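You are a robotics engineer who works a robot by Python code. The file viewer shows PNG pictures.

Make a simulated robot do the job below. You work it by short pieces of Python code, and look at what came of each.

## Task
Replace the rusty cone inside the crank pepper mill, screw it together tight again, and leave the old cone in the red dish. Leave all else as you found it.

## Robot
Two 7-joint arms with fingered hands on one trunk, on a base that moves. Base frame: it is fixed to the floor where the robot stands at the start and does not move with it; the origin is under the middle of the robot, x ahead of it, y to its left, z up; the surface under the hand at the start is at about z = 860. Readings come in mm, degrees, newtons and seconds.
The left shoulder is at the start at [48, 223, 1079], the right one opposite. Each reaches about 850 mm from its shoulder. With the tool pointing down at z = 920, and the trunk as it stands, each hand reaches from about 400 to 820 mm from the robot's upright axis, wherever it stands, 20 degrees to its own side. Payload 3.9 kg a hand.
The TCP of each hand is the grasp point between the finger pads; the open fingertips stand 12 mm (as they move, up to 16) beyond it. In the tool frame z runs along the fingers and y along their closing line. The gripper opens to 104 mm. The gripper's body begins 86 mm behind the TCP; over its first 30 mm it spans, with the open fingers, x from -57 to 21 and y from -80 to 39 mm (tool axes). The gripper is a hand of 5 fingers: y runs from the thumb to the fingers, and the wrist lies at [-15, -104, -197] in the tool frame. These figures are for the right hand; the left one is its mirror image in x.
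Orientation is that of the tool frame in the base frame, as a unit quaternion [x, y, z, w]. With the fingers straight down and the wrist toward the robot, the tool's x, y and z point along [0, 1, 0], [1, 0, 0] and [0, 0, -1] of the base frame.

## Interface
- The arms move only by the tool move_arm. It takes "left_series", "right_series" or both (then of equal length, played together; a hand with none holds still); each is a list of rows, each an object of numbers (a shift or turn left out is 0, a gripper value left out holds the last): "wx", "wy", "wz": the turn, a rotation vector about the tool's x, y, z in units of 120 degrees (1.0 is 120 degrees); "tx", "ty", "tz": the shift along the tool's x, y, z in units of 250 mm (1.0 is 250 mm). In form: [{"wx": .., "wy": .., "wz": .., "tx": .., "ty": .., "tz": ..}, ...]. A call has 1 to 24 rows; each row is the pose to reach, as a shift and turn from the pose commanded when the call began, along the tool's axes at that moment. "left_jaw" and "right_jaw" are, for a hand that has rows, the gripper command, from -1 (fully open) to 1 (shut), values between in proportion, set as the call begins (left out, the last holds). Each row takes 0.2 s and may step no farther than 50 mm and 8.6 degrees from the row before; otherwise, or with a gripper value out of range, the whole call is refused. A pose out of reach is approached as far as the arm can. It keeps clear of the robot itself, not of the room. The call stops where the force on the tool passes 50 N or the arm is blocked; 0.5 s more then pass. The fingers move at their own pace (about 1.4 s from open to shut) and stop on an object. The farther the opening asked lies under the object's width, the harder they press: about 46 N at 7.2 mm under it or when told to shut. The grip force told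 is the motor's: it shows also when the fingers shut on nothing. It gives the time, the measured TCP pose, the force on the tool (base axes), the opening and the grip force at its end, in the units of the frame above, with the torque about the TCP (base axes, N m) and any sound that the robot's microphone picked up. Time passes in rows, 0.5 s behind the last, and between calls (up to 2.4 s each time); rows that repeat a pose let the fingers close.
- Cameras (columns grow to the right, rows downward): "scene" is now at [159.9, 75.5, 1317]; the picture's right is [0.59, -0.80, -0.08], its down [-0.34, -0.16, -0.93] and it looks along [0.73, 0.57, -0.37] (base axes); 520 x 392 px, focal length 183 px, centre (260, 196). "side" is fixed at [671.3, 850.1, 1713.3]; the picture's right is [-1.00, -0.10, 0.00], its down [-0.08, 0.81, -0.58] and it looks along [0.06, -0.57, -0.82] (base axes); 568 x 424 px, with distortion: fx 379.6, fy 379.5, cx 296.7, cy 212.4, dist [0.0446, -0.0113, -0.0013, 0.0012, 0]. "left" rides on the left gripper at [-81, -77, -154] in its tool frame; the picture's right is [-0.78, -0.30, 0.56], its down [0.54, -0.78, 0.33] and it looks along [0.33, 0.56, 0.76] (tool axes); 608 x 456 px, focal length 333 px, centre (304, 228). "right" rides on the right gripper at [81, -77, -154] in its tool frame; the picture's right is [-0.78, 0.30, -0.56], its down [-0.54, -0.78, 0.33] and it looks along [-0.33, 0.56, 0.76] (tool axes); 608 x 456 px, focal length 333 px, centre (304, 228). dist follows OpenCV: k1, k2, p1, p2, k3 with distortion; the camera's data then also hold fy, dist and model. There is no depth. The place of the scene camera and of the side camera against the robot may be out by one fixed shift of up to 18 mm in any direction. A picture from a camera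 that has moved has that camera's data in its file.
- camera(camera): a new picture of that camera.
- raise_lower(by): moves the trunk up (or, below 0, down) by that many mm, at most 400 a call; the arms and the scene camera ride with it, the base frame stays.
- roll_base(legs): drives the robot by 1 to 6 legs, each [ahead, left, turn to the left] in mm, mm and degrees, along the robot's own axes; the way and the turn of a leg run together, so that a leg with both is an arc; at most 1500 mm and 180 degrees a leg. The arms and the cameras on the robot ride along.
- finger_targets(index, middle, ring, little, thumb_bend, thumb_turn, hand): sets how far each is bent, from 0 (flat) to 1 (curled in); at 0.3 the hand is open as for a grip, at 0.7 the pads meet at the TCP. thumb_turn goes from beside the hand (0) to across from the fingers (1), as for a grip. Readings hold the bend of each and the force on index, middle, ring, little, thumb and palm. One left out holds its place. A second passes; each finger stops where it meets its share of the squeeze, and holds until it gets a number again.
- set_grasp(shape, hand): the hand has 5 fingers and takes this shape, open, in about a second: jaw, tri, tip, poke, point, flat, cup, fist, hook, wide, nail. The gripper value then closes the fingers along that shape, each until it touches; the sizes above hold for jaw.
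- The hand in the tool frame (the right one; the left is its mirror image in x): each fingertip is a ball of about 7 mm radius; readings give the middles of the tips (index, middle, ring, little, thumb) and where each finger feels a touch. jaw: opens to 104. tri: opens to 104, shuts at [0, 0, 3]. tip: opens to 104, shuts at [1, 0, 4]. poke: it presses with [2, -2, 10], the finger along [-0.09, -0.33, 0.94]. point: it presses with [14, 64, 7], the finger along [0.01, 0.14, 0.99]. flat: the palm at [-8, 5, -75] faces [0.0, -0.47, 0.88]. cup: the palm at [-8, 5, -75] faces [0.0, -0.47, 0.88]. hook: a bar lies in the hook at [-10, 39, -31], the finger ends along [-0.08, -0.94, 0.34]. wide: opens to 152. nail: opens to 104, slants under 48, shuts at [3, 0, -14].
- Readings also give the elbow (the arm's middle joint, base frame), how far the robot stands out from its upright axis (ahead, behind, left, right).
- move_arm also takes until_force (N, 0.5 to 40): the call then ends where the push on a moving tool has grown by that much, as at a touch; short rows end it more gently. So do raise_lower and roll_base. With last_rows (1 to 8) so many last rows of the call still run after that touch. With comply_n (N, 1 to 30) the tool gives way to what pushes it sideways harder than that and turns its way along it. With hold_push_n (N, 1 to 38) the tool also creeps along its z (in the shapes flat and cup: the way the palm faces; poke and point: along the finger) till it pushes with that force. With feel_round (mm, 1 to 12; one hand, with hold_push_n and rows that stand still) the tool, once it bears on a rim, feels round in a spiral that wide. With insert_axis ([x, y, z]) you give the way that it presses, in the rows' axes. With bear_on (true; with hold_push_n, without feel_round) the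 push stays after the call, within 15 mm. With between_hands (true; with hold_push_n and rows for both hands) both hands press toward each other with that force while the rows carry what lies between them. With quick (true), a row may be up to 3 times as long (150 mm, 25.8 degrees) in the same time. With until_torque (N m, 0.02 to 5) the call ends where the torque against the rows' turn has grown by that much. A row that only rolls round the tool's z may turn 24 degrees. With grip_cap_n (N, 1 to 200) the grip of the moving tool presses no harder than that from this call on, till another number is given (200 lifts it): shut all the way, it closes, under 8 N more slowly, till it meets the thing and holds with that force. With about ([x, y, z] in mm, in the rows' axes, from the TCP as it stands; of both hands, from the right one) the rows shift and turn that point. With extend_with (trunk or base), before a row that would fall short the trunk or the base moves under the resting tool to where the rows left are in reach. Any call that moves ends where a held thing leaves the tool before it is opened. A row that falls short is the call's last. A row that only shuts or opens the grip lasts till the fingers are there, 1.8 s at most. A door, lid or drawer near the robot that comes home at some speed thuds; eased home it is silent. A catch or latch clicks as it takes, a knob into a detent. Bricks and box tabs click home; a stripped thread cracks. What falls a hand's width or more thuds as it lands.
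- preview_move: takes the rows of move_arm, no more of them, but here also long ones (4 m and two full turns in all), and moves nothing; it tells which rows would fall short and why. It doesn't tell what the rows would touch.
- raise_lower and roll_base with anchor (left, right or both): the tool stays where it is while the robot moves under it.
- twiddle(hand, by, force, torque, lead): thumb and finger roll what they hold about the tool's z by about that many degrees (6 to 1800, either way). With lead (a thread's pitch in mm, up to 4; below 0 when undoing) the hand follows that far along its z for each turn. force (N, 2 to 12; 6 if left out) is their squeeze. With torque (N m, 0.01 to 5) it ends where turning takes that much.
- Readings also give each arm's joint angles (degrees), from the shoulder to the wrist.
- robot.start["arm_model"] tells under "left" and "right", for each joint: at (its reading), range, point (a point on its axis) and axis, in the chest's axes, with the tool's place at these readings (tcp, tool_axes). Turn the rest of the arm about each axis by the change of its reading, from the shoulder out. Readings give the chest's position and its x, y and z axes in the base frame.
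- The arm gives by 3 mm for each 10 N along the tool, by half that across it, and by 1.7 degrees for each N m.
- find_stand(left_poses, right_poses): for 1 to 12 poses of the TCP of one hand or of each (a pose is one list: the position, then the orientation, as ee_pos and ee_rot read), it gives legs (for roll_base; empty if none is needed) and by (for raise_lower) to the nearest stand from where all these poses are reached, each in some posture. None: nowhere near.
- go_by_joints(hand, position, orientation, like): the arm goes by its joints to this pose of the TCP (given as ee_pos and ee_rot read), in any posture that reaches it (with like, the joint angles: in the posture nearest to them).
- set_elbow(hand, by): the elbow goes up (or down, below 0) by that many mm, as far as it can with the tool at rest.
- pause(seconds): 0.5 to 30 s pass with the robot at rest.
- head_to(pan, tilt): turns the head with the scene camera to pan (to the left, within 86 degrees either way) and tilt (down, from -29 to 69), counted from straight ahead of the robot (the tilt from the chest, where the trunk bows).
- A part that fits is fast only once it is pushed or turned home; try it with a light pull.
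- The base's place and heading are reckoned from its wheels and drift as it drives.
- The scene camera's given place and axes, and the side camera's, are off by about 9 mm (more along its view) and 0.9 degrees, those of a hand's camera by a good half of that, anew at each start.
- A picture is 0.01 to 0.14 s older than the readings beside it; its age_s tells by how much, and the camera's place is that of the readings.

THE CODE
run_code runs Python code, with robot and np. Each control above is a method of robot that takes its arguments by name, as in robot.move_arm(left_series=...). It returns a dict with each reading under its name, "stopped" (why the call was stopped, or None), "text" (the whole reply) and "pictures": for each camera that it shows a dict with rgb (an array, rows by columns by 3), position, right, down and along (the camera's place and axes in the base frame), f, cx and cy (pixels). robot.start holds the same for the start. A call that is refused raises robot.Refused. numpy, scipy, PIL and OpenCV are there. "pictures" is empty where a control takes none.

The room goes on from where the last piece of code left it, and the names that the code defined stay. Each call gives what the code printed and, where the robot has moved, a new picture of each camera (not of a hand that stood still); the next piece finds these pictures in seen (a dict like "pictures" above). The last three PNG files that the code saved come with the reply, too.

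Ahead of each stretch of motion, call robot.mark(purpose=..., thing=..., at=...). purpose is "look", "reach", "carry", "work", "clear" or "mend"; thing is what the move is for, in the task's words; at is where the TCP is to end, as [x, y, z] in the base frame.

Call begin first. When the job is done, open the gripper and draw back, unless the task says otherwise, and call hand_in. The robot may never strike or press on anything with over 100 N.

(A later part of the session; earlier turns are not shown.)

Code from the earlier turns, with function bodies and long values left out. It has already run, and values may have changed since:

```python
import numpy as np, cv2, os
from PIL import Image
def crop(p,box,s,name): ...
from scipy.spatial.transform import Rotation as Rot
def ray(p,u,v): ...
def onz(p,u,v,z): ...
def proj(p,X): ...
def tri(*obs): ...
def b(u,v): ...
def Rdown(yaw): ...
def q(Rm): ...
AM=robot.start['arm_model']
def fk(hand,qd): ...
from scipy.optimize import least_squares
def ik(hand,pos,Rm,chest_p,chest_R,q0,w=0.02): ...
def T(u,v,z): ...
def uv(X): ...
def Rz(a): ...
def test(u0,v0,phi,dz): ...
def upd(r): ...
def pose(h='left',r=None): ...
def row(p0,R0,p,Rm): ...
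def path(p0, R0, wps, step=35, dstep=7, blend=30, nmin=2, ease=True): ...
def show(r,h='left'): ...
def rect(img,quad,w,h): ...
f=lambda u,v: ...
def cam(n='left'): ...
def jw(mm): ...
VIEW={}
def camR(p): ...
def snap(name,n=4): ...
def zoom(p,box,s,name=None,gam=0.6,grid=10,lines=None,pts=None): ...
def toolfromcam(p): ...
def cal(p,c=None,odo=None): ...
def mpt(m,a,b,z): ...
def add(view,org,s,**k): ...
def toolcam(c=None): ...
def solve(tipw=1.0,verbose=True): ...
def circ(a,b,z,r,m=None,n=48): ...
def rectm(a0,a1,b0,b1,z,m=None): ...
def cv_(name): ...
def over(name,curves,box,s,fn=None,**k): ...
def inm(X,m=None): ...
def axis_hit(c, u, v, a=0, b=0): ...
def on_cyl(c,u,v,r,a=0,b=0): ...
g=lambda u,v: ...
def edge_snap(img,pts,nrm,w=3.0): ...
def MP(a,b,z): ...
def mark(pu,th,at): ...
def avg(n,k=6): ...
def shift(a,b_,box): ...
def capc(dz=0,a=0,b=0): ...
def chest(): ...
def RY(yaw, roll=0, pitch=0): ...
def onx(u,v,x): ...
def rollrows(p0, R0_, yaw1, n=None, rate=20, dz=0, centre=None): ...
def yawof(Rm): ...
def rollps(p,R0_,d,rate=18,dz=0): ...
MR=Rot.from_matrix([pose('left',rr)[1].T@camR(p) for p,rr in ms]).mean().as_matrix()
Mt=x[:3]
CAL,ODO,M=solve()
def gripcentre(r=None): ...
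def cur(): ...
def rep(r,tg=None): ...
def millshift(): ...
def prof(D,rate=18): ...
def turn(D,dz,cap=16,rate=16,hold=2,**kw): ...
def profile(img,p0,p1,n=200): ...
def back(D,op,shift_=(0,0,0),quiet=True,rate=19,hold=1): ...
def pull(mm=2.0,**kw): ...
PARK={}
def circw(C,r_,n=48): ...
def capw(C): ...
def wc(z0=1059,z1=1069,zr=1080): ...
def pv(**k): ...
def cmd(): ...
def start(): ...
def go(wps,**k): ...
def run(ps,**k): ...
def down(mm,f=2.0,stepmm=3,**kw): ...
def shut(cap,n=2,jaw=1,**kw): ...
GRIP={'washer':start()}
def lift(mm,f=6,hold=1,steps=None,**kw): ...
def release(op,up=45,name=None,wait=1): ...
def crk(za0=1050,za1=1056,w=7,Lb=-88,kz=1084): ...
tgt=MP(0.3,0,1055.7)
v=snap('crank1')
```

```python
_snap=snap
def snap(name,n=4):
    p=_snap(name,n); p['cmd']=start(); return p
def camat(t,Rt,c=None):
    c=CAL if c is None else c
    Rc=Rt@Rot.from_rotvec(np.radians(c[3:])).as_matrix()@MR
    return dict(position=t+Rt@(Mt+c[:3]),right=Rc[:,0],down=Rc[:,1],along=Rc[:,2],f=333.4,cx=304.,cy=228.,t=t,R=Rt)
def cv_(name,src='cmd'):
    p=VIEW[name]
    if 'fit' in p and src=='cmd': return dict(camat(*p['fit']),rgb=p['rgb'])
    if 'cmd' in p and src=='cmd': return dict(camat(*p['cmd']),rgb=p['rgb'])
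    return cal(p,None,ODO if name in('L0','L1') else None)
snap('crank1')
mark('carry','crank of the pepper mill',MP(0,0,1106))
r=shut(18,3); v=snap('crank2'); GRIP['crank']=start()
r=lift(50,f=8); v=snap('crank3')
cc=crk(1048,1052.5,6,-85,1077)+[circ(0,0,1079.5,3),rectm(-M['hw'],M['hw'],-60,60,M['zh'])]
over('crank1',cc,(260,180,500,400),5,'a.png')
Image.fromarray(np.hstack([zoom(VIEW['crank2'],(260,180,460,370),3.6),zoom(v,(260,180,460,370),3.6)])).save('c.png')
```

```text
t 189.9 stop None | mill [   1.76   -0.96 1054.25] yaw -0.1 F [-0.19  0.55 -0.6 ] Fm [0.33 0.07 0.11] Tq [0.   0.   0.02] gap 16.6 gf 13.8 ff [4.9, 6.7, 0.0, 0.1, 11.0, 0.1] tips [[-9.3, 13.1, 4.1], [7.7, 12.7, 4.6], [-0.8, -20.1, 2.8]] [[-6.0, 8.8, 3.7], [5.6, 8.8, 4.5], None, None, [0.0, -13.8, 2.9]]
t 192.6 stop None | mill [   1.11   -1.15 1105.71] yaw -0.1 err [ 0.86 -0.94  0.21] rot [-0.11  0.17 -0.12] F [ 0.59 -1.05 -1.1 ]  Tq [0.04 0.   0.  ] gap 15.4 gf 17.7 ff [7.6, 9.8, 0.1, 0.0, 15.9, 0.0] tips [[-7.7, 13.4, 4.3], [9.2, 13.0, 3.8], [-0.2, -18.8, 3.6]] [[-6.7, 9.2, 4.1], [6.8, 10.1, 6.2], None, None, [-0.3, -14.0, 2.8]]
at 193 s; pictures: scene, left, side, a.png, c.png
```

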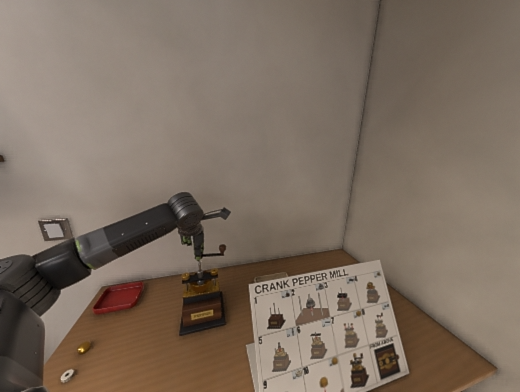

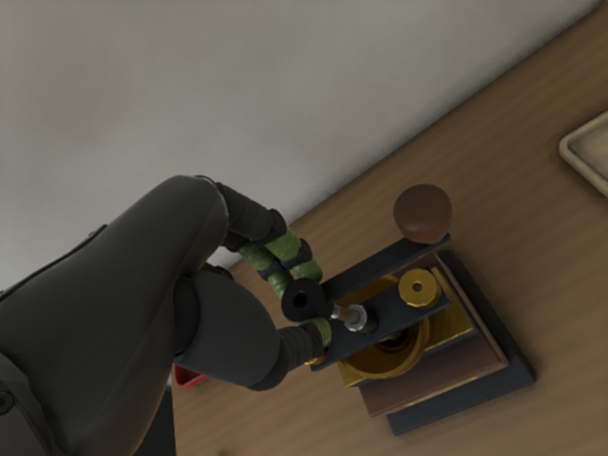

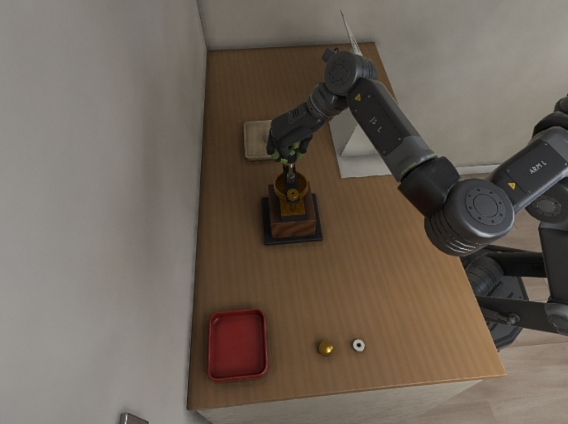

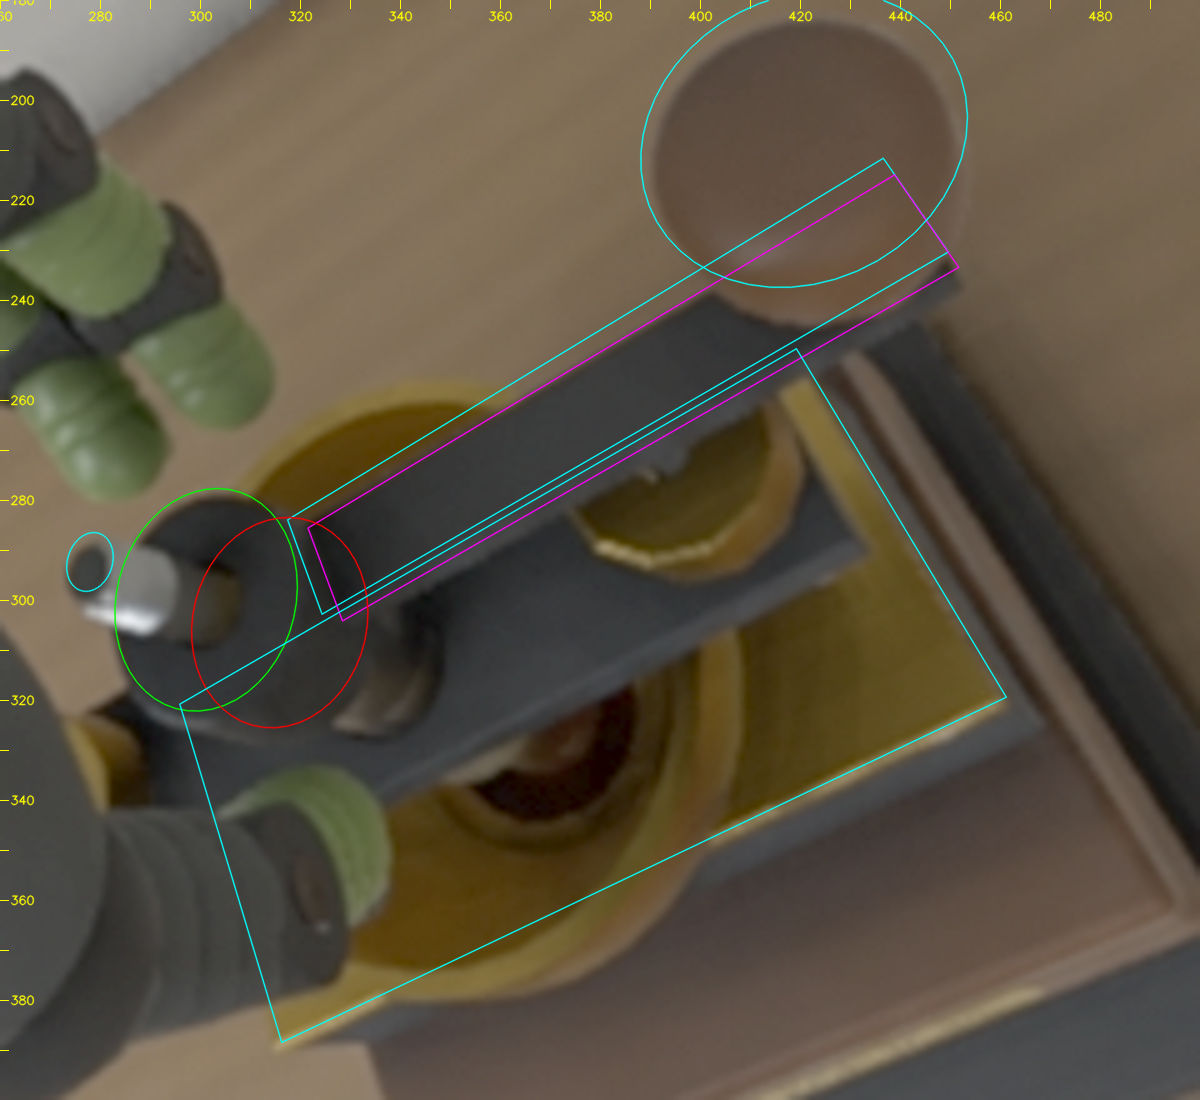

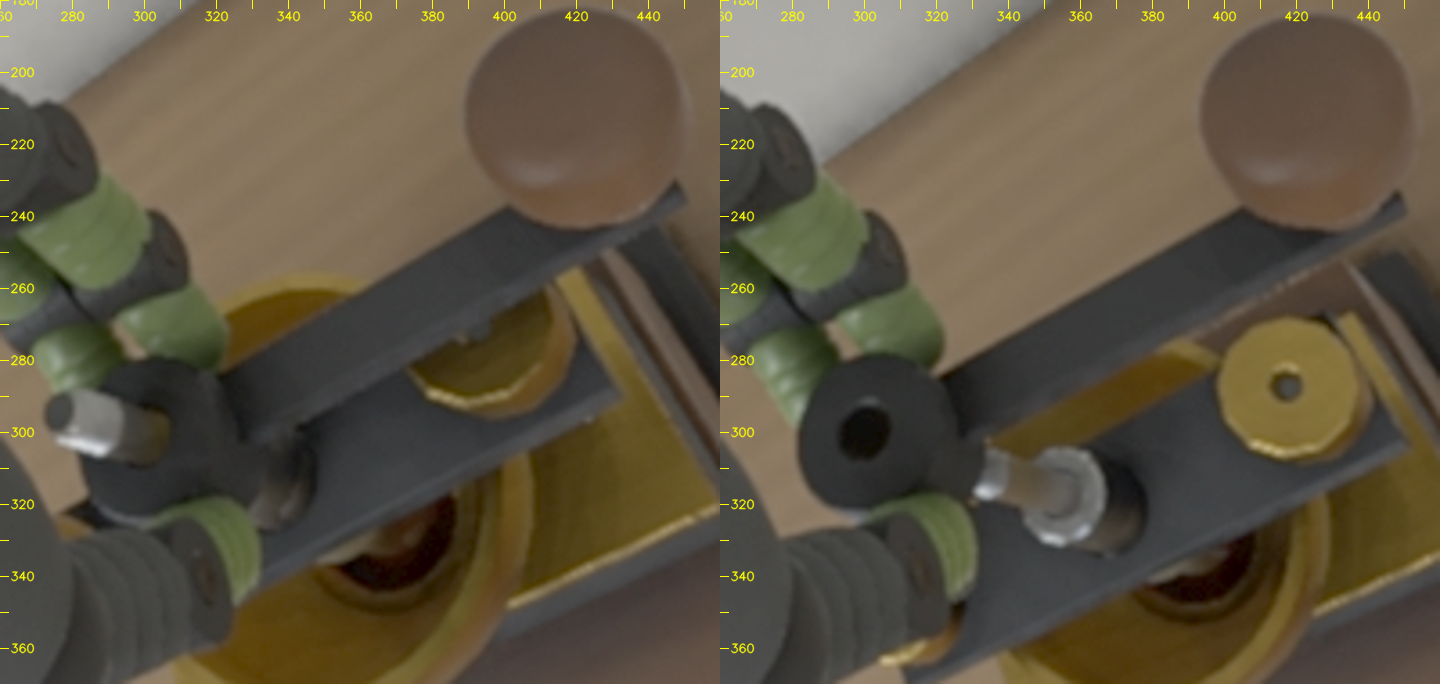

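```python
tgt=MP(-195,365,884)
mark('carry','crank of the pepper mill',MP(-195,365,873))
r=go([(MP(-20,30,1116),RY(0)),(MP(-130,250,1085),RY(15,-2)),(MP(-195,365,960),RY(25,-3.7)),(tgt,RY(25,-3.7))],step=42,blend=60)
r=down(16,2.0,2.0); PARK['crank']=start(); print(inm(PARK['crank'][0])); snap('crank_down')
mark('clear','crank of the pepper mill',PARK['crank'][0]+[0,0,45])
r=release(42,name='crank_parked')
Image.fromarray(np.hstack([zoom(VIEW['crank_down'],(260,170,480,370),3.2),zoom(VIEW['crank_parked'],(260,170,480,370),3.2)])).save('c.png')
```

```text
t 198.6 stop None | mill [-195.6   366.65  882.82] yaw 25.0 err [-0.6   1.65 -1.18] rot [0.15 0.02 0.01] F [-0.03  0.31 -0.5 ]  Tq [ 0.04 -0.02  0.  ] gap 15.5 gf 17.7 ff [7.7, 9.8, 0.0, 0.0, 16.3, 0.0] tips [[-7.7, 13.4, 4.3], [9.2, 13.0, 3.8], [1.3, -18.2, 2.8]] [[-5.8, 8.9, 2.9], [7.0, 10.2, 6.0], None, None, [1.1, -13.2, 3.5]]
t 200.6 stop stopped in row 7 (left hand): the force on the tool changed by as much as was asked; the commanded pose now lies on the row's line, as far along as the tool got | mill [-194.8   364.82  873.45] yaw 25.1 err [ 0.14 -0.32  5.6 ] rot [ 0.06 -0.06  0.05] F [-0.29 -0.86  1.3 ]  Tq [-0.01 -0.01 -0.03] gap 15.7 gf 17.9 ff [8.7, 9.3, 0.0, 0.0, 16.4, 0.0] tips [[-7.7, 13.4, 4.3], [9.6, 12.2, 3.9], [1.3, -18.2, 2.8]] [[-5.7, 9.1, 3.9], [6.1, 9.3, 5.2], None, None, [0.5, -13.9, 3.5]]
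   > stopped in row 7 (left hand): the force on the tool changed by as much as was asked; the commanded pose now lies on the row's line, as far along as the tool got
[-194.9   365.13  873.4 ]
t 203.0 stop None | mill [-194.91  363.65  919.62] yaw 25.0 err [-0.02 -1.49  1.22] rot [ 0.09 -0.02  0.04] F [0.87 0.22 0.4 ]  Tq [-0.   -0.01 -0.01] gap 42.0 gf 0.1 ff [0.0, 0.0, 0.1, 0.0, 0.1, 0.0] tips [[-9.1, 28.3, 3.5], [8.9, 28.0, 4.3], [0.2, -28.8, 3.6]]
at 203 s; pictures: scene, left, side, c.png
```

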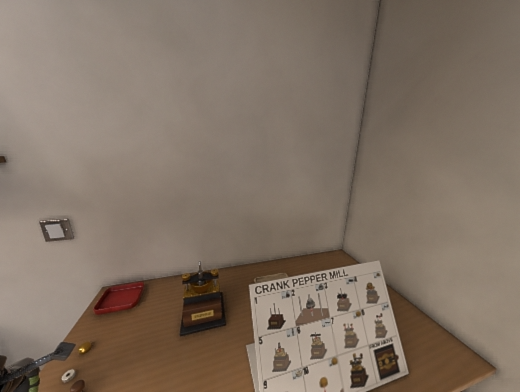

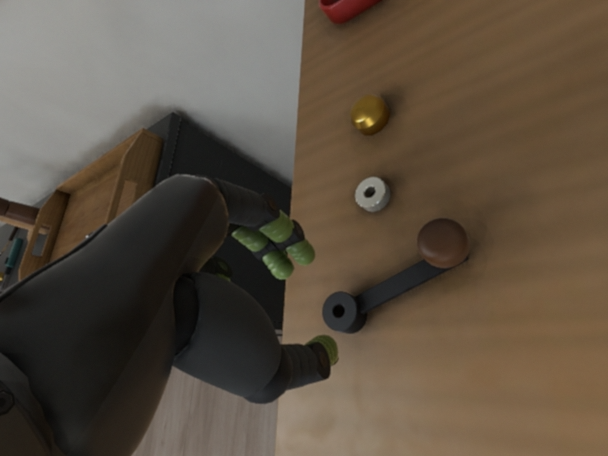

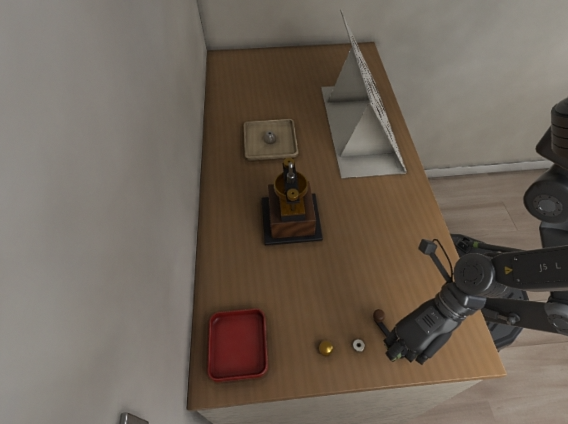

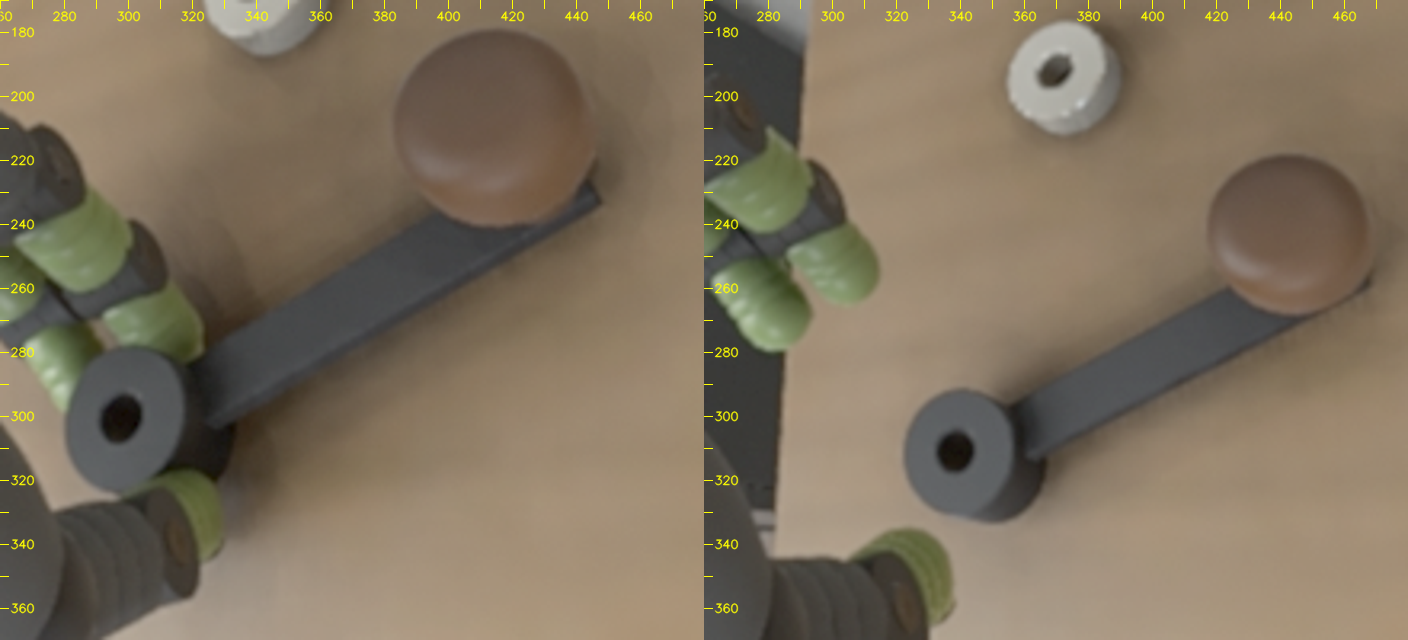

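```python
tc=toolcam()
print('open40 DIP',onx(299,231.6,-16.5),'PIP',onx(272.4,203.6,-18.5),'tip',onx(305,255,-8.5),'thumb IP',onx(321.6,357,-9))
print('shut DIP',onx(260+172/3.6,180+245/3.6,-16.5),'PIP',onx(260+70/3.6,180+138/3.6,-18.5),'thumb IP',onx(260+212/3.6,180+572/3.6,-9))
print('curled middle DIP',onx(150+408/3.6,165+430/3.6,2),'PIP',onx(150+372/3.6,165+277/3.6,1))
zoom(VIEW['crank_parked'],(0,150,360,456),3.4,'a.png',gam=.5)
s_=avg('side'); zoom(s_,(370,220,500,380),7,'b.png',gam=.5)
```

```text
open40 DIP [-16.5   33.98 -10.42] PIP [-18.5   41.76 -34.5 ] tip [-8.5  26.98  3.4 ] thumb IP [ -9.   -37.05 -17.89]
shut DIP [-16.5   23.39  -6.89] PIP [-18.5   32.39 -32.17] thumb IP [ -9.   -28.22 -14.85]
curled middle DIP [  2.     3.48 -32.06] PIP [  1.    29.33 -32.57]
at 203 s; pictures: a.png, b.png
```

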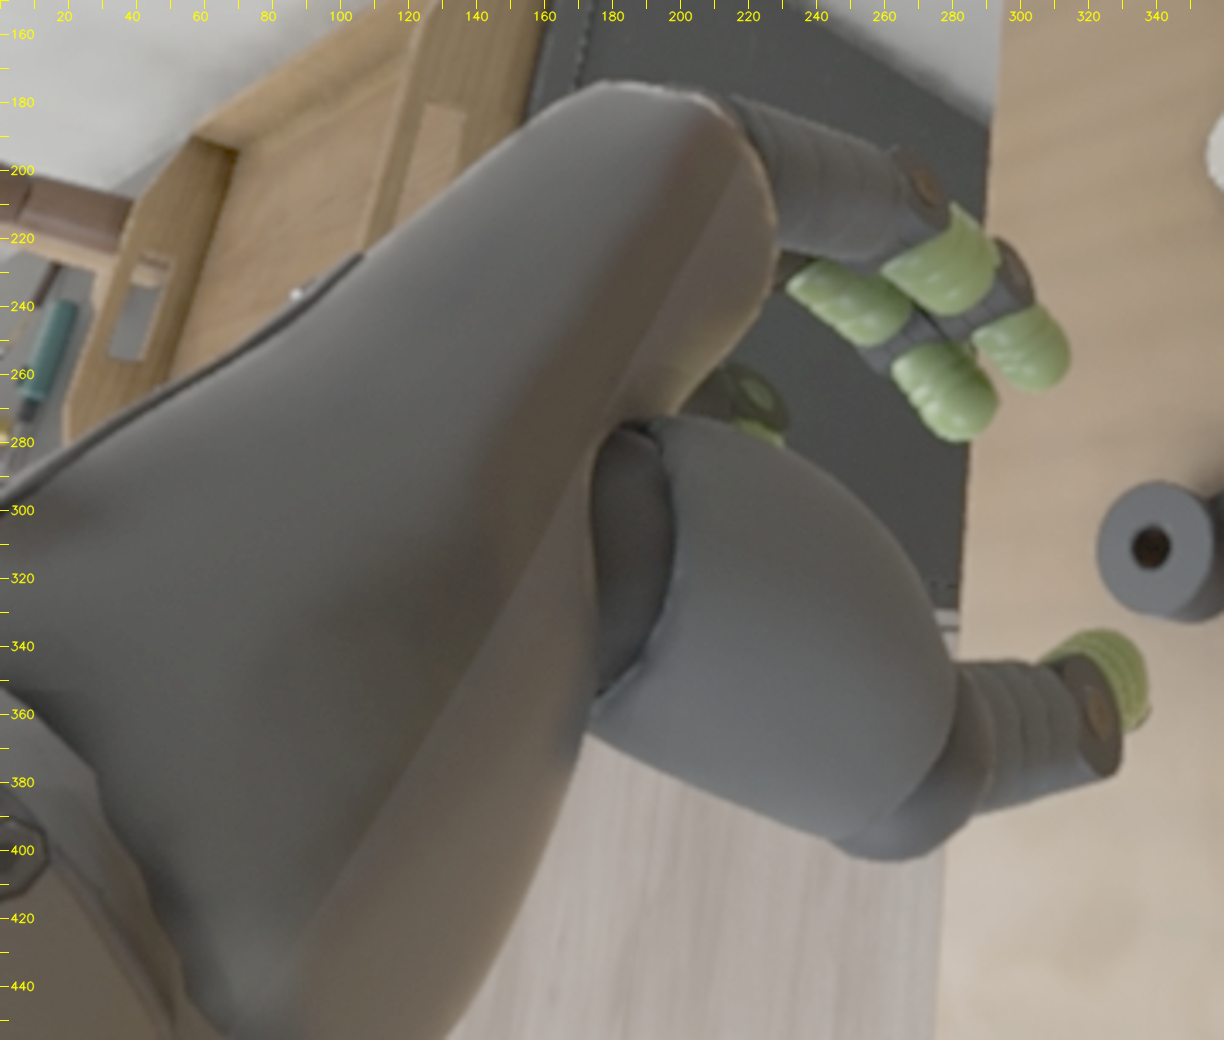

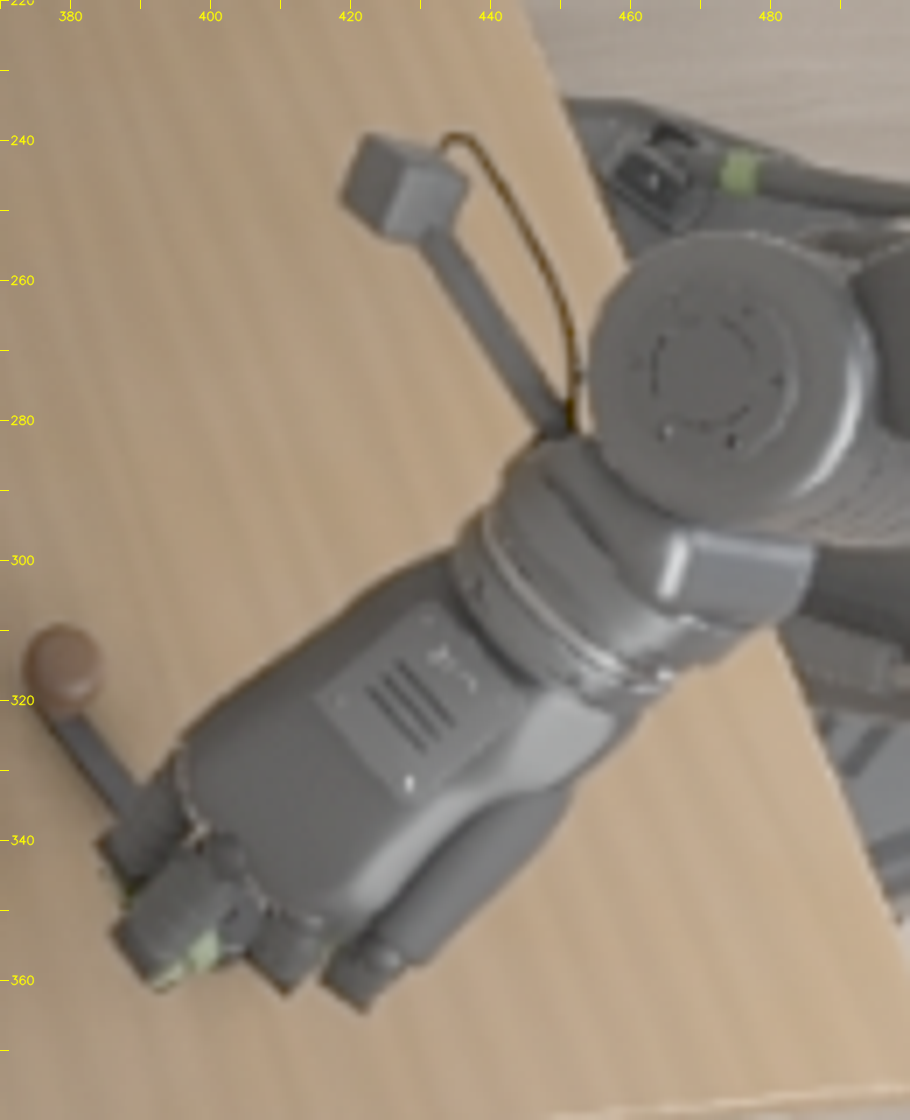

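```python
def finger(mcp,tip,Ls=(44,26,15)):
    # planar 3-link finger through MCP and tip, PIP and DIP bends in ratio
    mcp=np.array(mcp,float);tip=np.array(tip,float); d=np.linalg.norm((tip-mcp)[1:]); best=None
    for b_ in np.linspace(0,1.9,96):
        an=np.array([0,b_,b_*1.8]); pts=np.cumsum(np.array(Ls)[:,None]*np.stack([-np.sin(an),np.cos(an)],1),0)
        e=abs(np.linalg.norm(pts[-1])-d)
        if best is None or e<best[0]: best=(e,pts)
    pts=best[1]; v=(tip-mcp)[1:]; th=np.arctan2(v[1],v[0])-np.arctan2(pts[-1][1],pts[-1][0]); c,s=np.cos(th),np.sin(th)
    pts=pts@np.array([[c,s],[-s,c]])+mcp[1:]; fr=np.cumsum(Ls)/sum(Ls)
    return [mcp]+[np.r_[mcp[0]+(tip[0]-mcp[0])*f_,p_] for f_,p_ in zip(fr,pts)]
MCP=[(-10,29,-76),(10,31,-77),(29,27,-80),(47,20,-88)]
def hand(gap,shape='tri',rl='curl'):
    h=gap/2+7.3; S_=[];
    def cap_(p,q_,r0,r1,n): 
        for t in np.linspace(0,1,8): S_.append((*(np.array(p)*(1-t)+np.array(q_)*t),r0*(1-t)+r1*t,n))
    tips={'tri':[(-8.6,h,4),(9.2,h,4),None,None],'tip':[(0.5,h,4),None,None,None],'jaw':[(-5.5,h,4),(11,h,4),(27.5,h+1,0),(42.5,h+1,-15)]}[shape]
    curl=[None,(9.4,-3,-48),(25,-7,-56),(36,-8,-62)];flat=[None,(10,104,-24),(29,100,-29),(48,82,-45)]
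    for i in range(4):
        t=tips[i] or (curl[i] if rl=='curl' else flat[i])
        J=finger(MCP[i],t,(44,26,15) if i<3 else (38,23,14))
        cap_(J[0],J[1],10.5,9.5,i);cap_(J[1],J[2],9.5,8.5,i);cap_(J[2],J[3],8.5,7,i)
    k=(h-28)
    T_=[(-2,-36,-110),(0,-43-.55*k,-50-.1*k),(0,-37-.85*k,-18),(0,-h-1,3)]
    cap_(T_[0],T_[1],20,14,4);cap_(T_[1],T_[2],11,10,4);cap_(T_[2],T_[3],10,8,4)
    for x in np.linspace(-8,44,6):
        dz=-max(0,x-15)*.3
        cap_((x,20,-84+dz),(x*.8+3,-45,-125),14,17,5)
    cap_((15,-55,-135),(15,-104,-197),33,45,6)
    cap_((-81,-77,-154),(-88,-88,-169),20,24,7);cap_((-81,-85,-165),(0,-85,-165),7,7,7)
    return np.array(S_)
def dcyl(P_,a,b,r_,z0,z1):
    dr=np.hypot(P_[:,0]-a,P_[:,1]-b)-r_; dz=np.maximum(z0-P_[:,2],P_[:,2]-z1)
    return np.where((dr>0)&(dz>0),np.hypot(dr,dz),np.maximum(dr,dz))
def dbox(P_,c,h):
    q_=np.abs(P_-c)-h; return np.linalg.norm(np.maximum(q_,0),axis=1)+np.minimum(q_.max(1),0)
OB={'rod':lambda P_:dcyl(P_,0,0,4,940,1079.5),'rodL':lambda P_:dcyl(P_,0,48,3,940,1031),'rodR':lambda P_:dcyl(P_,0,-48,3,940,1031),
'sleeve':lambda P_:dcyl(P_,0,0,9.2,965,1043),'bridge':lambda P_:dbox(P_,[0,0,1017],[16,60,3]),'bowl':lambda P_:dcyl(P_,0,0,41,985,1006),
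'plate':lambda P_:dbox(P_,[0,0,968],[28,60,1.6]),'ring':lambda P_:dbox(P_,[0,0,954],[28,60,12]),'box':lambda P_:dbox(P_,[0,0,905],[55,62,37]),'table':lambda P_:P_[:,2]-860.5}
NM=['index','middle','ring','little','thumb','palm','wrist','cam']
def clear(H,pos,Rm,obs):
    P_=(H[:,:3]@Rm.T+pos-[M['x0'],M['y0'],0])@Rz(M['psi']); out=[]
    for o in obs:
        d=OB[o](P_)-H[:,3]; i=d.argmin(); out.append((round(float(d[i]),1),o,NM[int(H[i,4])]))
    return sorted(out)
print(np.round(finger(MCP[0],(-8.5,27,3.4)),1),np.round(finger(MCP[1],(9.4,-3,-48)),1))
for nm,b_,rl in (('L',48,'curl'),('R',-48,'curl'),('R',-48,'flat')):
    print(nm,rl)
    for yaw in range(-80,81,10):
        print('  ',yaw,clear(hand(36,'tri',rl),MP(0,b_,1032.5),RY(yaw),['rod','sleeve'])[0],clear(hand(18,'tri',rl),MP(0,b_,1032.5),RY(yaw),['rod','sleeve'])[0])
```

```text
[[-10.   29.  -76. ]
 [ -9.2  41.8 -33.9]
 [ -8.8  36.   -8.6]
 [ -8.5  27.    3.5]] [[ 10.   31.  -77. ]
 [  9.7  27.8 -33.1]
 [  9.5   1.8 -33.7]
 [  9.4  -3.1 -47.9]]
L curl
   -80 (-6.5, 'rod', 'index') (-0.2, 'rod', 'index')
   -70 (-5.1, 'sleeve', 'index') (-0.3, 'rod', 'index')
   -60 (-1.3, 'sleeve', 'index') (3.0, 'rod', 'index')
   -50 (4.2, 'sleeve', 'index') (6.2, 'sleeve', 'index')
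   -40 (10.4, 'sleeve', 'index') (10.3, 'sleeve', 'index')
   -30 (16.4, 'sleeve', 'index') (15.0, 'sleeve', 'index')
   -20 (21.4, 'sleeve', 'index') (19.7, 'sleeve', 'index')
   -10 (26.0, 'sleeve', 'index') (23.3, 'sleeve', 'index')
   0 (30.6, 'sleeve', 'index') (26.4, 'sleeve', 'index')
   10 (33.4, 'sleeve', 'thumb') (29.6, 'sleeve', 'index')
   20 (29.0, 'sleeve', 'thumb') (27.2, 'sleeve', 'thumb')
   30 (23.8, 'sleeve', 'thumb') (23.0, 'sleeve', 'thumb')
   40 (18.2, 'sleeve', 'thumb') (18.6, 'sleeve', 'thumb')
   50 (12.6, 'sleeve', 'thumb') (12.9, 'rod', 'thumb')
   60 (6.2, 'rod', 'thumb') (6.6, 'rod', 'thumb')
   70 (-0.9, 'rod', 'thumb') (0.6, 'rod', 'thumb')
   80 (-7.3, 'rod', 'thumb') (-4.3, 'rod', 'thumb')
R curl
   -80 (-7.3, 'rod', 'thumb') (-4.3, 'rod', 'thumb')
   -70 (-0.9, 'rod', 'thumb') (0.6, 'rod', 'thumb')
   -60 (6.2, 'rod', 'thumb') (6.6, 'rod', 'thumb')
   -50 (12.6, 'sleeve', 'thumb') (12.9, 'rod', 'thumb')
   -40 (15.4, 'rod', 'little') (15.4, 'rod', 'little')
   -30 (9.1, 'rod', 'little') (9.1, 'rod', 'little')
   -20 (3.1, 'rod', 'little') (3.1, 'rod', 'little')
   -10 (-1.4, 'rod', 'little') (-1.4, 'rod', 'little')
   0 (-2.7, 'rod', 'little') (-2.7, 'rod', 'little')
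   10 (-4.6, 'rod', 'little') (-4.6, 'rod', 'little')
   20 (-6.5, 'rod', 'little') (-6.5, 'rod', 'little')
   30 (-6.5, 'rod', 'little') (-6.5, 'rod', 'little')
   40 (-1.4, 'rod', 'little') (-1.4, 'rod', 'little')
   50 (1.3, 'rod', 'ring') (1.3, 'rod', 'ring')
   60 (-1.4, 'sleeve', 'middle') (3.2, 'rod', 'middle')
   70 (-4.9, 'rod', 'middle') (0.5, 'rod', 'middle')
   80 (-5.9, 'rod', 'middle') (0.9, 'rod', 'middle')
R flat
   -80 (-7.3, 'rod', 'thumb') (-4.3, 'rod', 'thumb')
   -70 (-0.9, 'rod', 'thumb') (0.6, 'rod', 'thumb')
   -60 (6.2, 'rod', 'thumb') (6.6, 'rod', 'thumb')
   -50 (12.6, 'sleeve', 'thumb') (12.9, 'rod', 'thumb')
   -40 (18.2, 'sleeve', 'thumb') (18.6, 'sleeve', 'thumb')
   -30 (23.8, 'sleeve', 'thumb') (23.0, 'sleeve', 'thumb')
   -20 (29.0, 'sleeve', 'thumb') (27.2, 'sleeve', 'thumb')
   -10 (33.4, 'sleeve', 'thumb') (29.1, 'sleeve', 'middle')
   0 (30.1, 'sleeve', 'middle') (25.9, 'sleeve', 'middle')
   10 (25.5, 'sleeve', 'middle') (22.7, 'sleeve', 'middle')
   20 (20.8, 'sleeve', 'middle') (19.0, 'sleeve', 'middle')
   30 (15.8, 'sleeve', 'middle') (14.5, 'sleeve', 'middle')
   40 (9.9, 'sleeve', 'middle') (10.0, 'sleeve', 'middle')
   50 (3.9, 'sleeve', 'middle') (6.3, 'sleeve', 'middle')
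   60 (-1.4, 'sleeve', 'middle') (3.2, 'rod', 'middle')
   70 (-4.9, 'rod', 'middle') (0.5, 'rod', 'middle')
   80 (-5.9, 'rod', 'middle') (0.9, 'rod', 'middle')
at 203 s; pictures: none, as the robot has not moved
```

```python
NL=47.9
tgt=MP(0,NL,1032.8)
mark('reach','left thumb nut of the pepper mill',tgt)
r=go([(MP(-160,310,1030),RY(10)),(MP(-25,120,1100),RY(-30)),(MP(0,NL+4,1085),RY(-42)),(MP(0,NL,1062),RY(-45))],step=38,dstep=8,blend=[60,50,15],hold=1,jaw=jw(36))
v=snap('nutL1')
def nutc(b_,dz=0): return [circ(0,b_,M['zn']+dz,12.4),circ(0,b_,M['zn']+dz,3),(circ(0,b_,1020+dz,12.4),(255,0,255))]
base_c=[(rectm(-16,16,-60,60,1020),(0,255,0)),circ(0,0,1079.5,3),circ(0,0,1043,9),rectm(-M['hw'],M['hw'],-60,60,M['zh'])]
over('nutL1',nutc(NL)+nutc(-NL)+base_c,(240,150,480,400),4.6,'a.png')
```

```text
t 204.3 stop None | mill [-161.31  317.83 1008.69] yaw 12.2 err [-161.31  269.93  -53.31] rot [ 0.5   0.02 57.24] F [-0.13  0.34 -0.2 ]  Tq [ 0.02  0.01 -0.02] gap 35.1 gf 0.0 ff [0.0, 0.0, 0.0, 0.1, 0.0, 0.0] tips [[-9.6, 25.5, 3.8], [8.7, 24.1, 4.1], [0.2, -25.8, 2.5]] 
   > left hand out of reach, approached as far as the arm can: row 4 (row 4: joint 2 at its end (1 is at the shoulder); short by 6.0 mm and 1.0 degrees)
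at 204 s; pictures: scene, left, side, a.png
```

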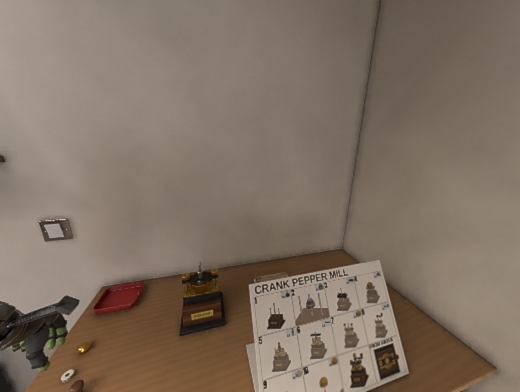

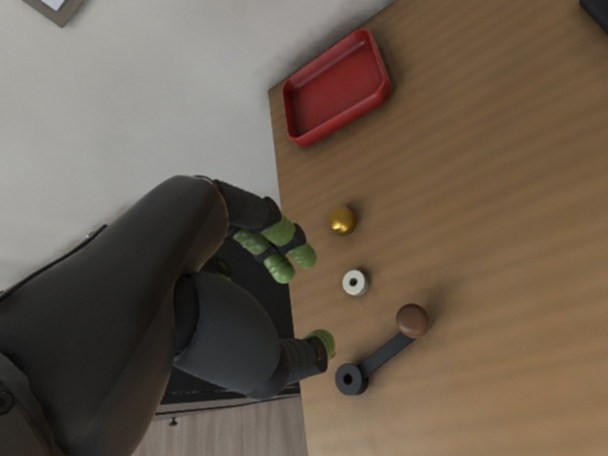

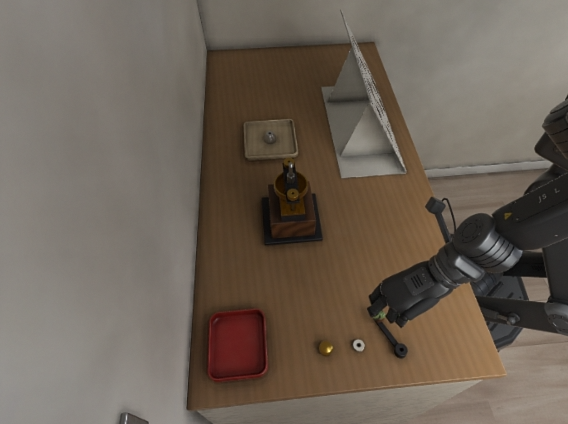

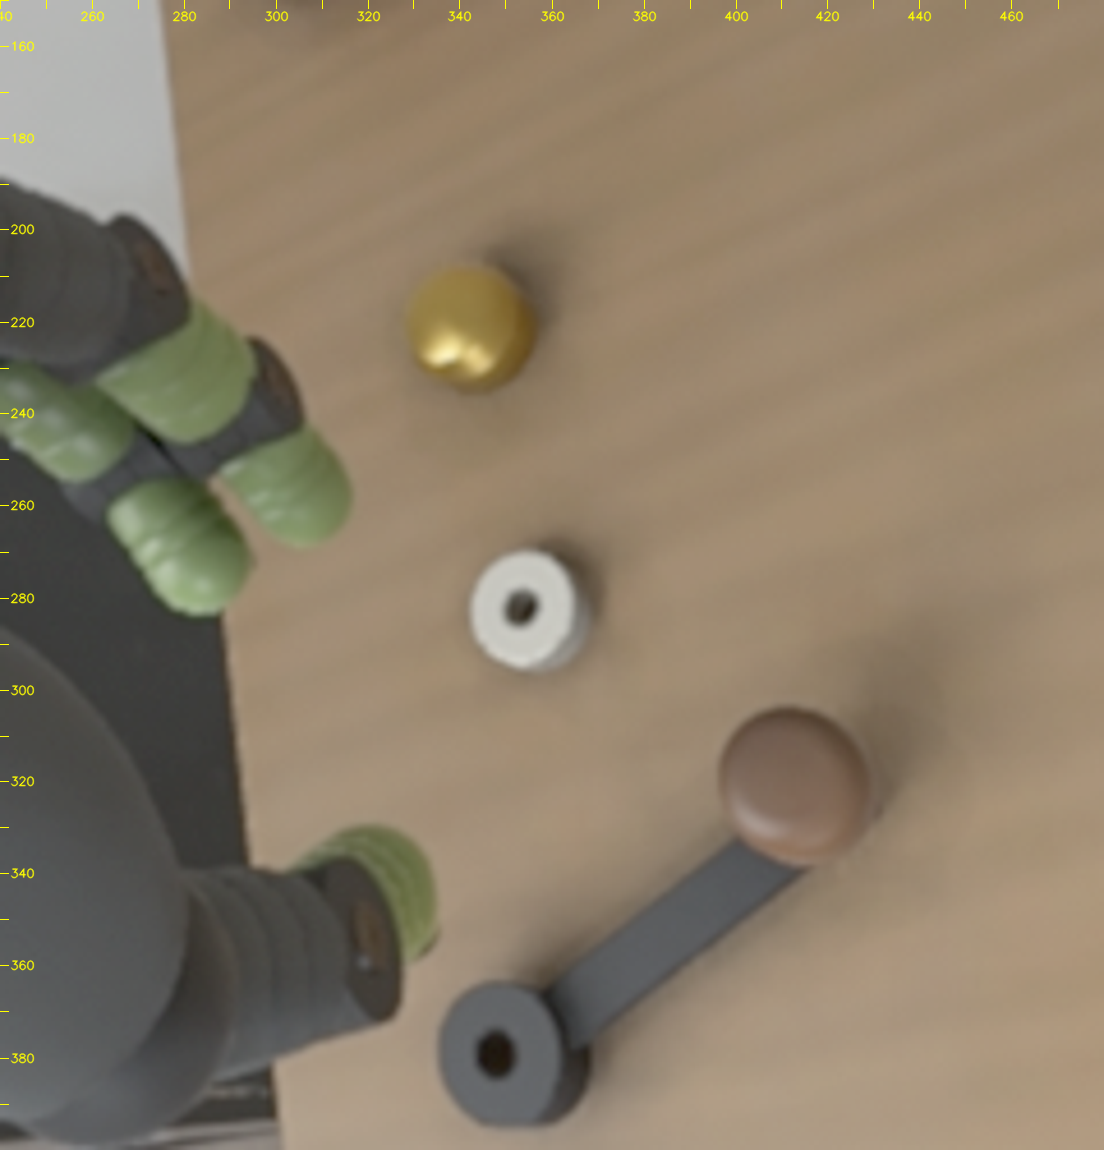

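```python
print(r['left_joint angles'],uv(r['left_elbow']))
def run(ps,jaw=None,start_=None,quiet=False,check=True,**kw):
    p0,R0_=start_ or kw.pop('start',None) or start(); kw.pop('start',None)
    rows=[row(p0,R0_,*x) for x in ps]; assert len(rows)<=24,len(rows)
    if check:
        t=robot.preview_move(left_series=rows)['text']
        assert t.startswith('every row is in reach'),t
    a={'left_series':rows}
    if jaw is not None: a['left_jaw']=jaw
    r=upd(robot.move_arm(**a,**kw))
    if not quiet: rep(r,ps[-1]); print('   joints',r['left_joint angles'],'elbow',uv(r['left_elbow']).round(0))
    return r
def go(wps,jaw=None,step=35,dstep=7,blend=30,nmin=2,hold=0,ease=True,preview=False,**kw):
    s0=kw.pop('start',None) or start()
    ps=path(*s0,wps,step,dstep,blend,nmin,ease); ps+=[ps[-1]]*hold
    if preview:
        print(len(ps),robot.preview_move(left_series=[row(*s0,*x) for x in ps])['text'].split('\nleft fingertips')[0]); return
    return run(ps,jaw=jaw,start_=s0,**kw)
w=[(MP(-85,260,1050),RY(0)),(MP(-15,120,1100),RY(-30)),(MP(0,NL+4,1085),RY(-42)),(MP(0,NL,1062),RY(-45))]
r=go(w,step=38,dstep=8,blend=[60,50,15],hold=1)
v=snap('nutL1')
over('nutL1',nutc(NL)+nutc(-NL)+base_c,(240,150,480,400),4.6,'a.png')
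```

```text
[28.3, 146.7, -94.9, 125.2, 20.7, -13.2, 122.3] [ 347.85  451.25 1459.4 ]
t 207.8 stop None | mill [  -1.01   48.02 1061.45] yaw -45.0 err [-1.01  0.12 -0.55] rot [ 0.07 -0.05 -0.04] F [-0.08  1.04  0.1 ]  Tq [-0.03  0.01  0.  ] gap 35.1 gf 0.0 ff [0.0, 0.0, 0.1, 0.0, 0.0, 0.0] tips [[-9.6, 25.5, 3.8], [8.7, 24.1, 4.1], [0.2, -25.8, 2.5]] 
   joints [-9.4, 135.6, -43.1, 95.1, 16.1, 21.0, 113.9] elbow [ 492.  337. 1448.]
at 208 s; pictures: scene, left, side, a.png
```

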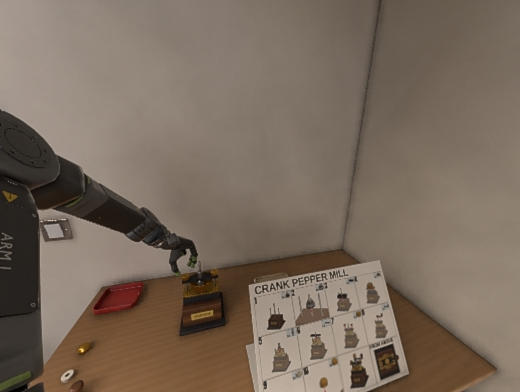

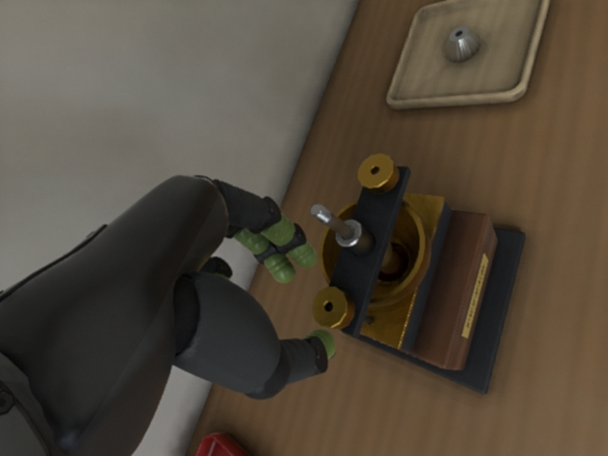

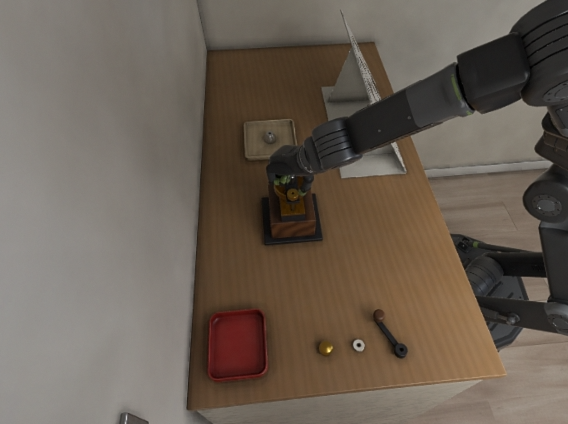

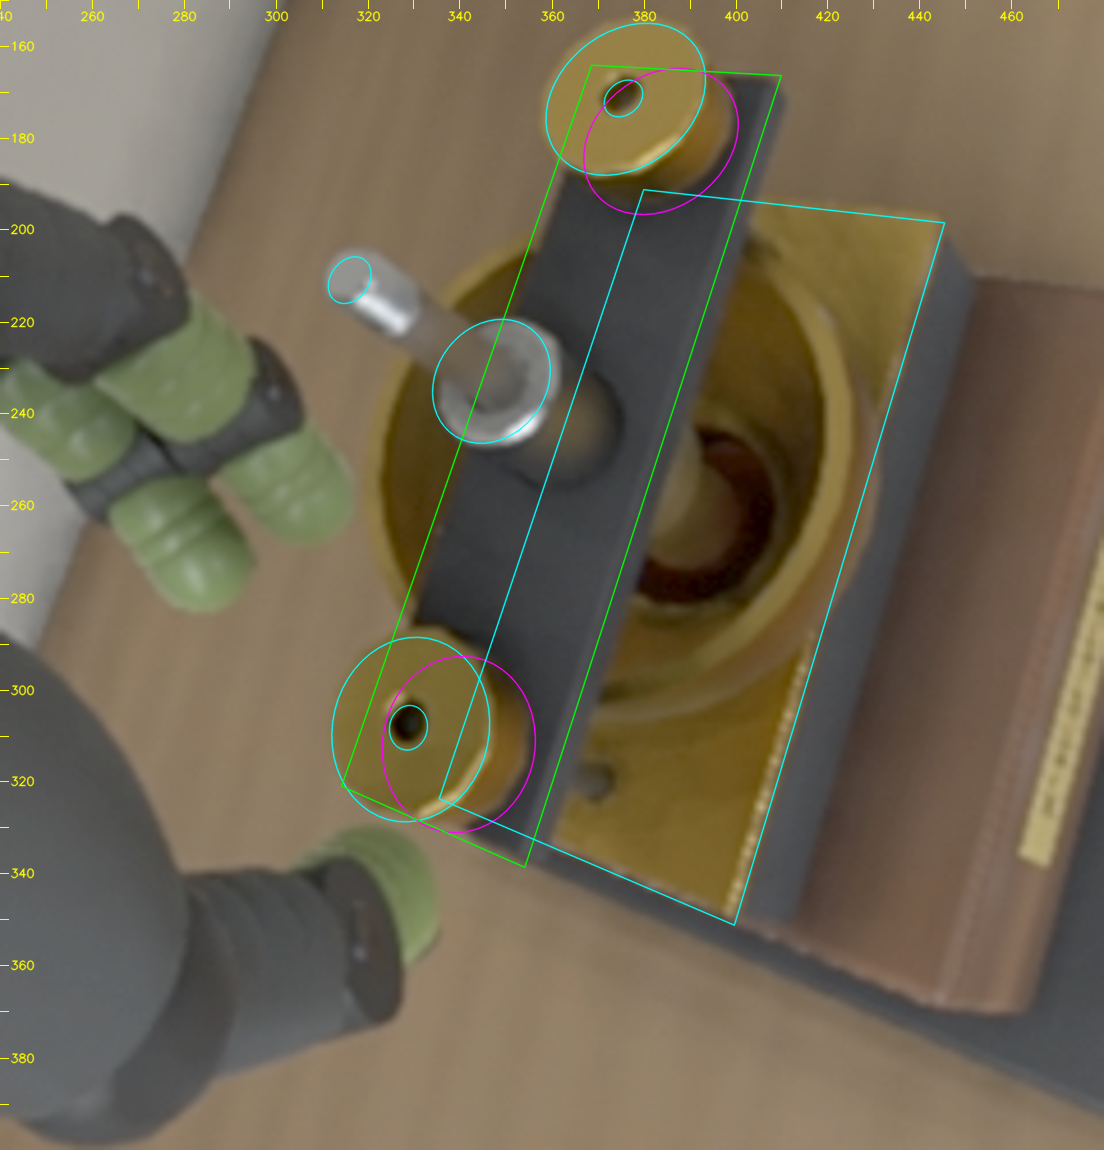

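```python
s0=start()
ps=path(*s0,[(MP(0,NL,1032.8),RY(-45))],step=10); ps+=rollps(*ps[-1],100,rate=12)
print(robot.preview_move(left_series=[row(*s0,*x) for x in ps])['text'])
cp,cR=chest(); qq=np.array(r['left_joint angles'])
for yaw in range(-45,60,10):
    qq,e,pts=ik('left',MP(0,NL,1032.8),RY(yaw),cp,cR,qq); print(yaw,qq.round(0),round(e,1),uv(pts[3]).round(0))
def ike(pos,Rm,ez,q0):
    pc=cR.T@(np.array(pos)-cp);Rc=cR.T@Rm; rg=np.array(AM['left']['range'])
    def f(x):
        p,R_,pts=fk('left',x)
        return np.r_[p-pc,Rot.from_matrix(R_@Rc.T).as_rotvec()*300,0.3*((cR@pts[3]+cp)[2]-ez),0.003*(x-q0)]
    s=least_squares(f,np.clip(q0,rg[:,0]+1,rg[:,1]-1),bounds=(rg[:,0],rg[:,1])); return s.x,np.linalg.norm(s.fun[:7])
qq=np.array(r['left_joint angles'])
for ez in range(1440,1190,-20):
    qq,e=ike(*s0,ez,qq); print(ez,qq.round(0),round(e,1))
```

```text
every row is in reach
left fingertips at the last pose, as now bent (base frame): [[750.0, 359.0, 1029.0], [734.0, 366.0, 1029.0], [707.0, 343.0, 1089.0], [695.0, 346.0, 1095.0], [722.0, 315.0, 1030.0]]
-45 [-11. 131. -42.  95.  15.  18. 112.] 0.0 [ 504.  344. 1428.]
-35 [-14. 135. -42.  99.  20.  10. 118.] 0.0 [ 500.  326. 1440.]
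-25 [-17. 139. -41. 102.  26.   4. 125.] 0.0 [ 498.  302. 1451.]
-15 [-21. 144. -41. 104.  32.  -0. 131.] 0.0 [ 496.  271. 1460.]
-5 [-24. 147. -39. 105.  66.  -5. 110.] 0.1 [ 495.  248. 1464.]
5 [-25. 147. -36. 105.  80. -14. 104.] 0.0 [ 496.  246. 1464.]
15 [-26. 147. -33. 104.  88. -22. 106.] 0.0 [ 498.  241. 1462.]
25 [-28. 147. -29. 103.  94. -30. 110.] 0.0 [ 502.  235. 1458.]
35 [-30. 147. -26. 100. 100. -38. 113.] 0.0 [ 507.  227. 1453.]
45 [-32. 147. -24.  97. 106. -45. 116.] 0.0 [ 512.  218. 1446.]
55 [-35. 147. -21.  93. 113. -51. 120.] 0.0 [ 518.  210. 1438.]
1440 [ -8. 134. -42.  95.   8.  21. 120.] 0.0
1420 [ -0. 128. -40.  95. -19.  21. 142.] 0.0
1400 [  6. 124. -40.  95. -38.  24. 157.] 0.0
1380 [ 12. 120. -40.  95. -50.  28. 165.] 0.0
1360 [ 18. 116. -41.  95. -59.  32. 171.] 0.0
1340 [ 22. 114. -42.  94. -62.  35. 172.] 3.4
1320 [ 26. 113. -43.  93. -64.  37. 172.] 7.5
1300 [ 31. 111. -45.  93. -67.  39. 172.] 11.4
1280 [ 37. 108. -48.  92. -69.  42. 172.] 15.0
1260 [ 46. 106. -53.  91. -73.  46. 172.] 18.2
1240 [ 59. 104. -62.  91. -76.  50. 172.] 21.0
1220 [ 81. 102. -77.  90. -82.  56. 172.] 23.1
1200 [ 116.  102. -105.   90.  -89.   64.  172.] 24.1
at 208 s; pictures: scene, side
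```

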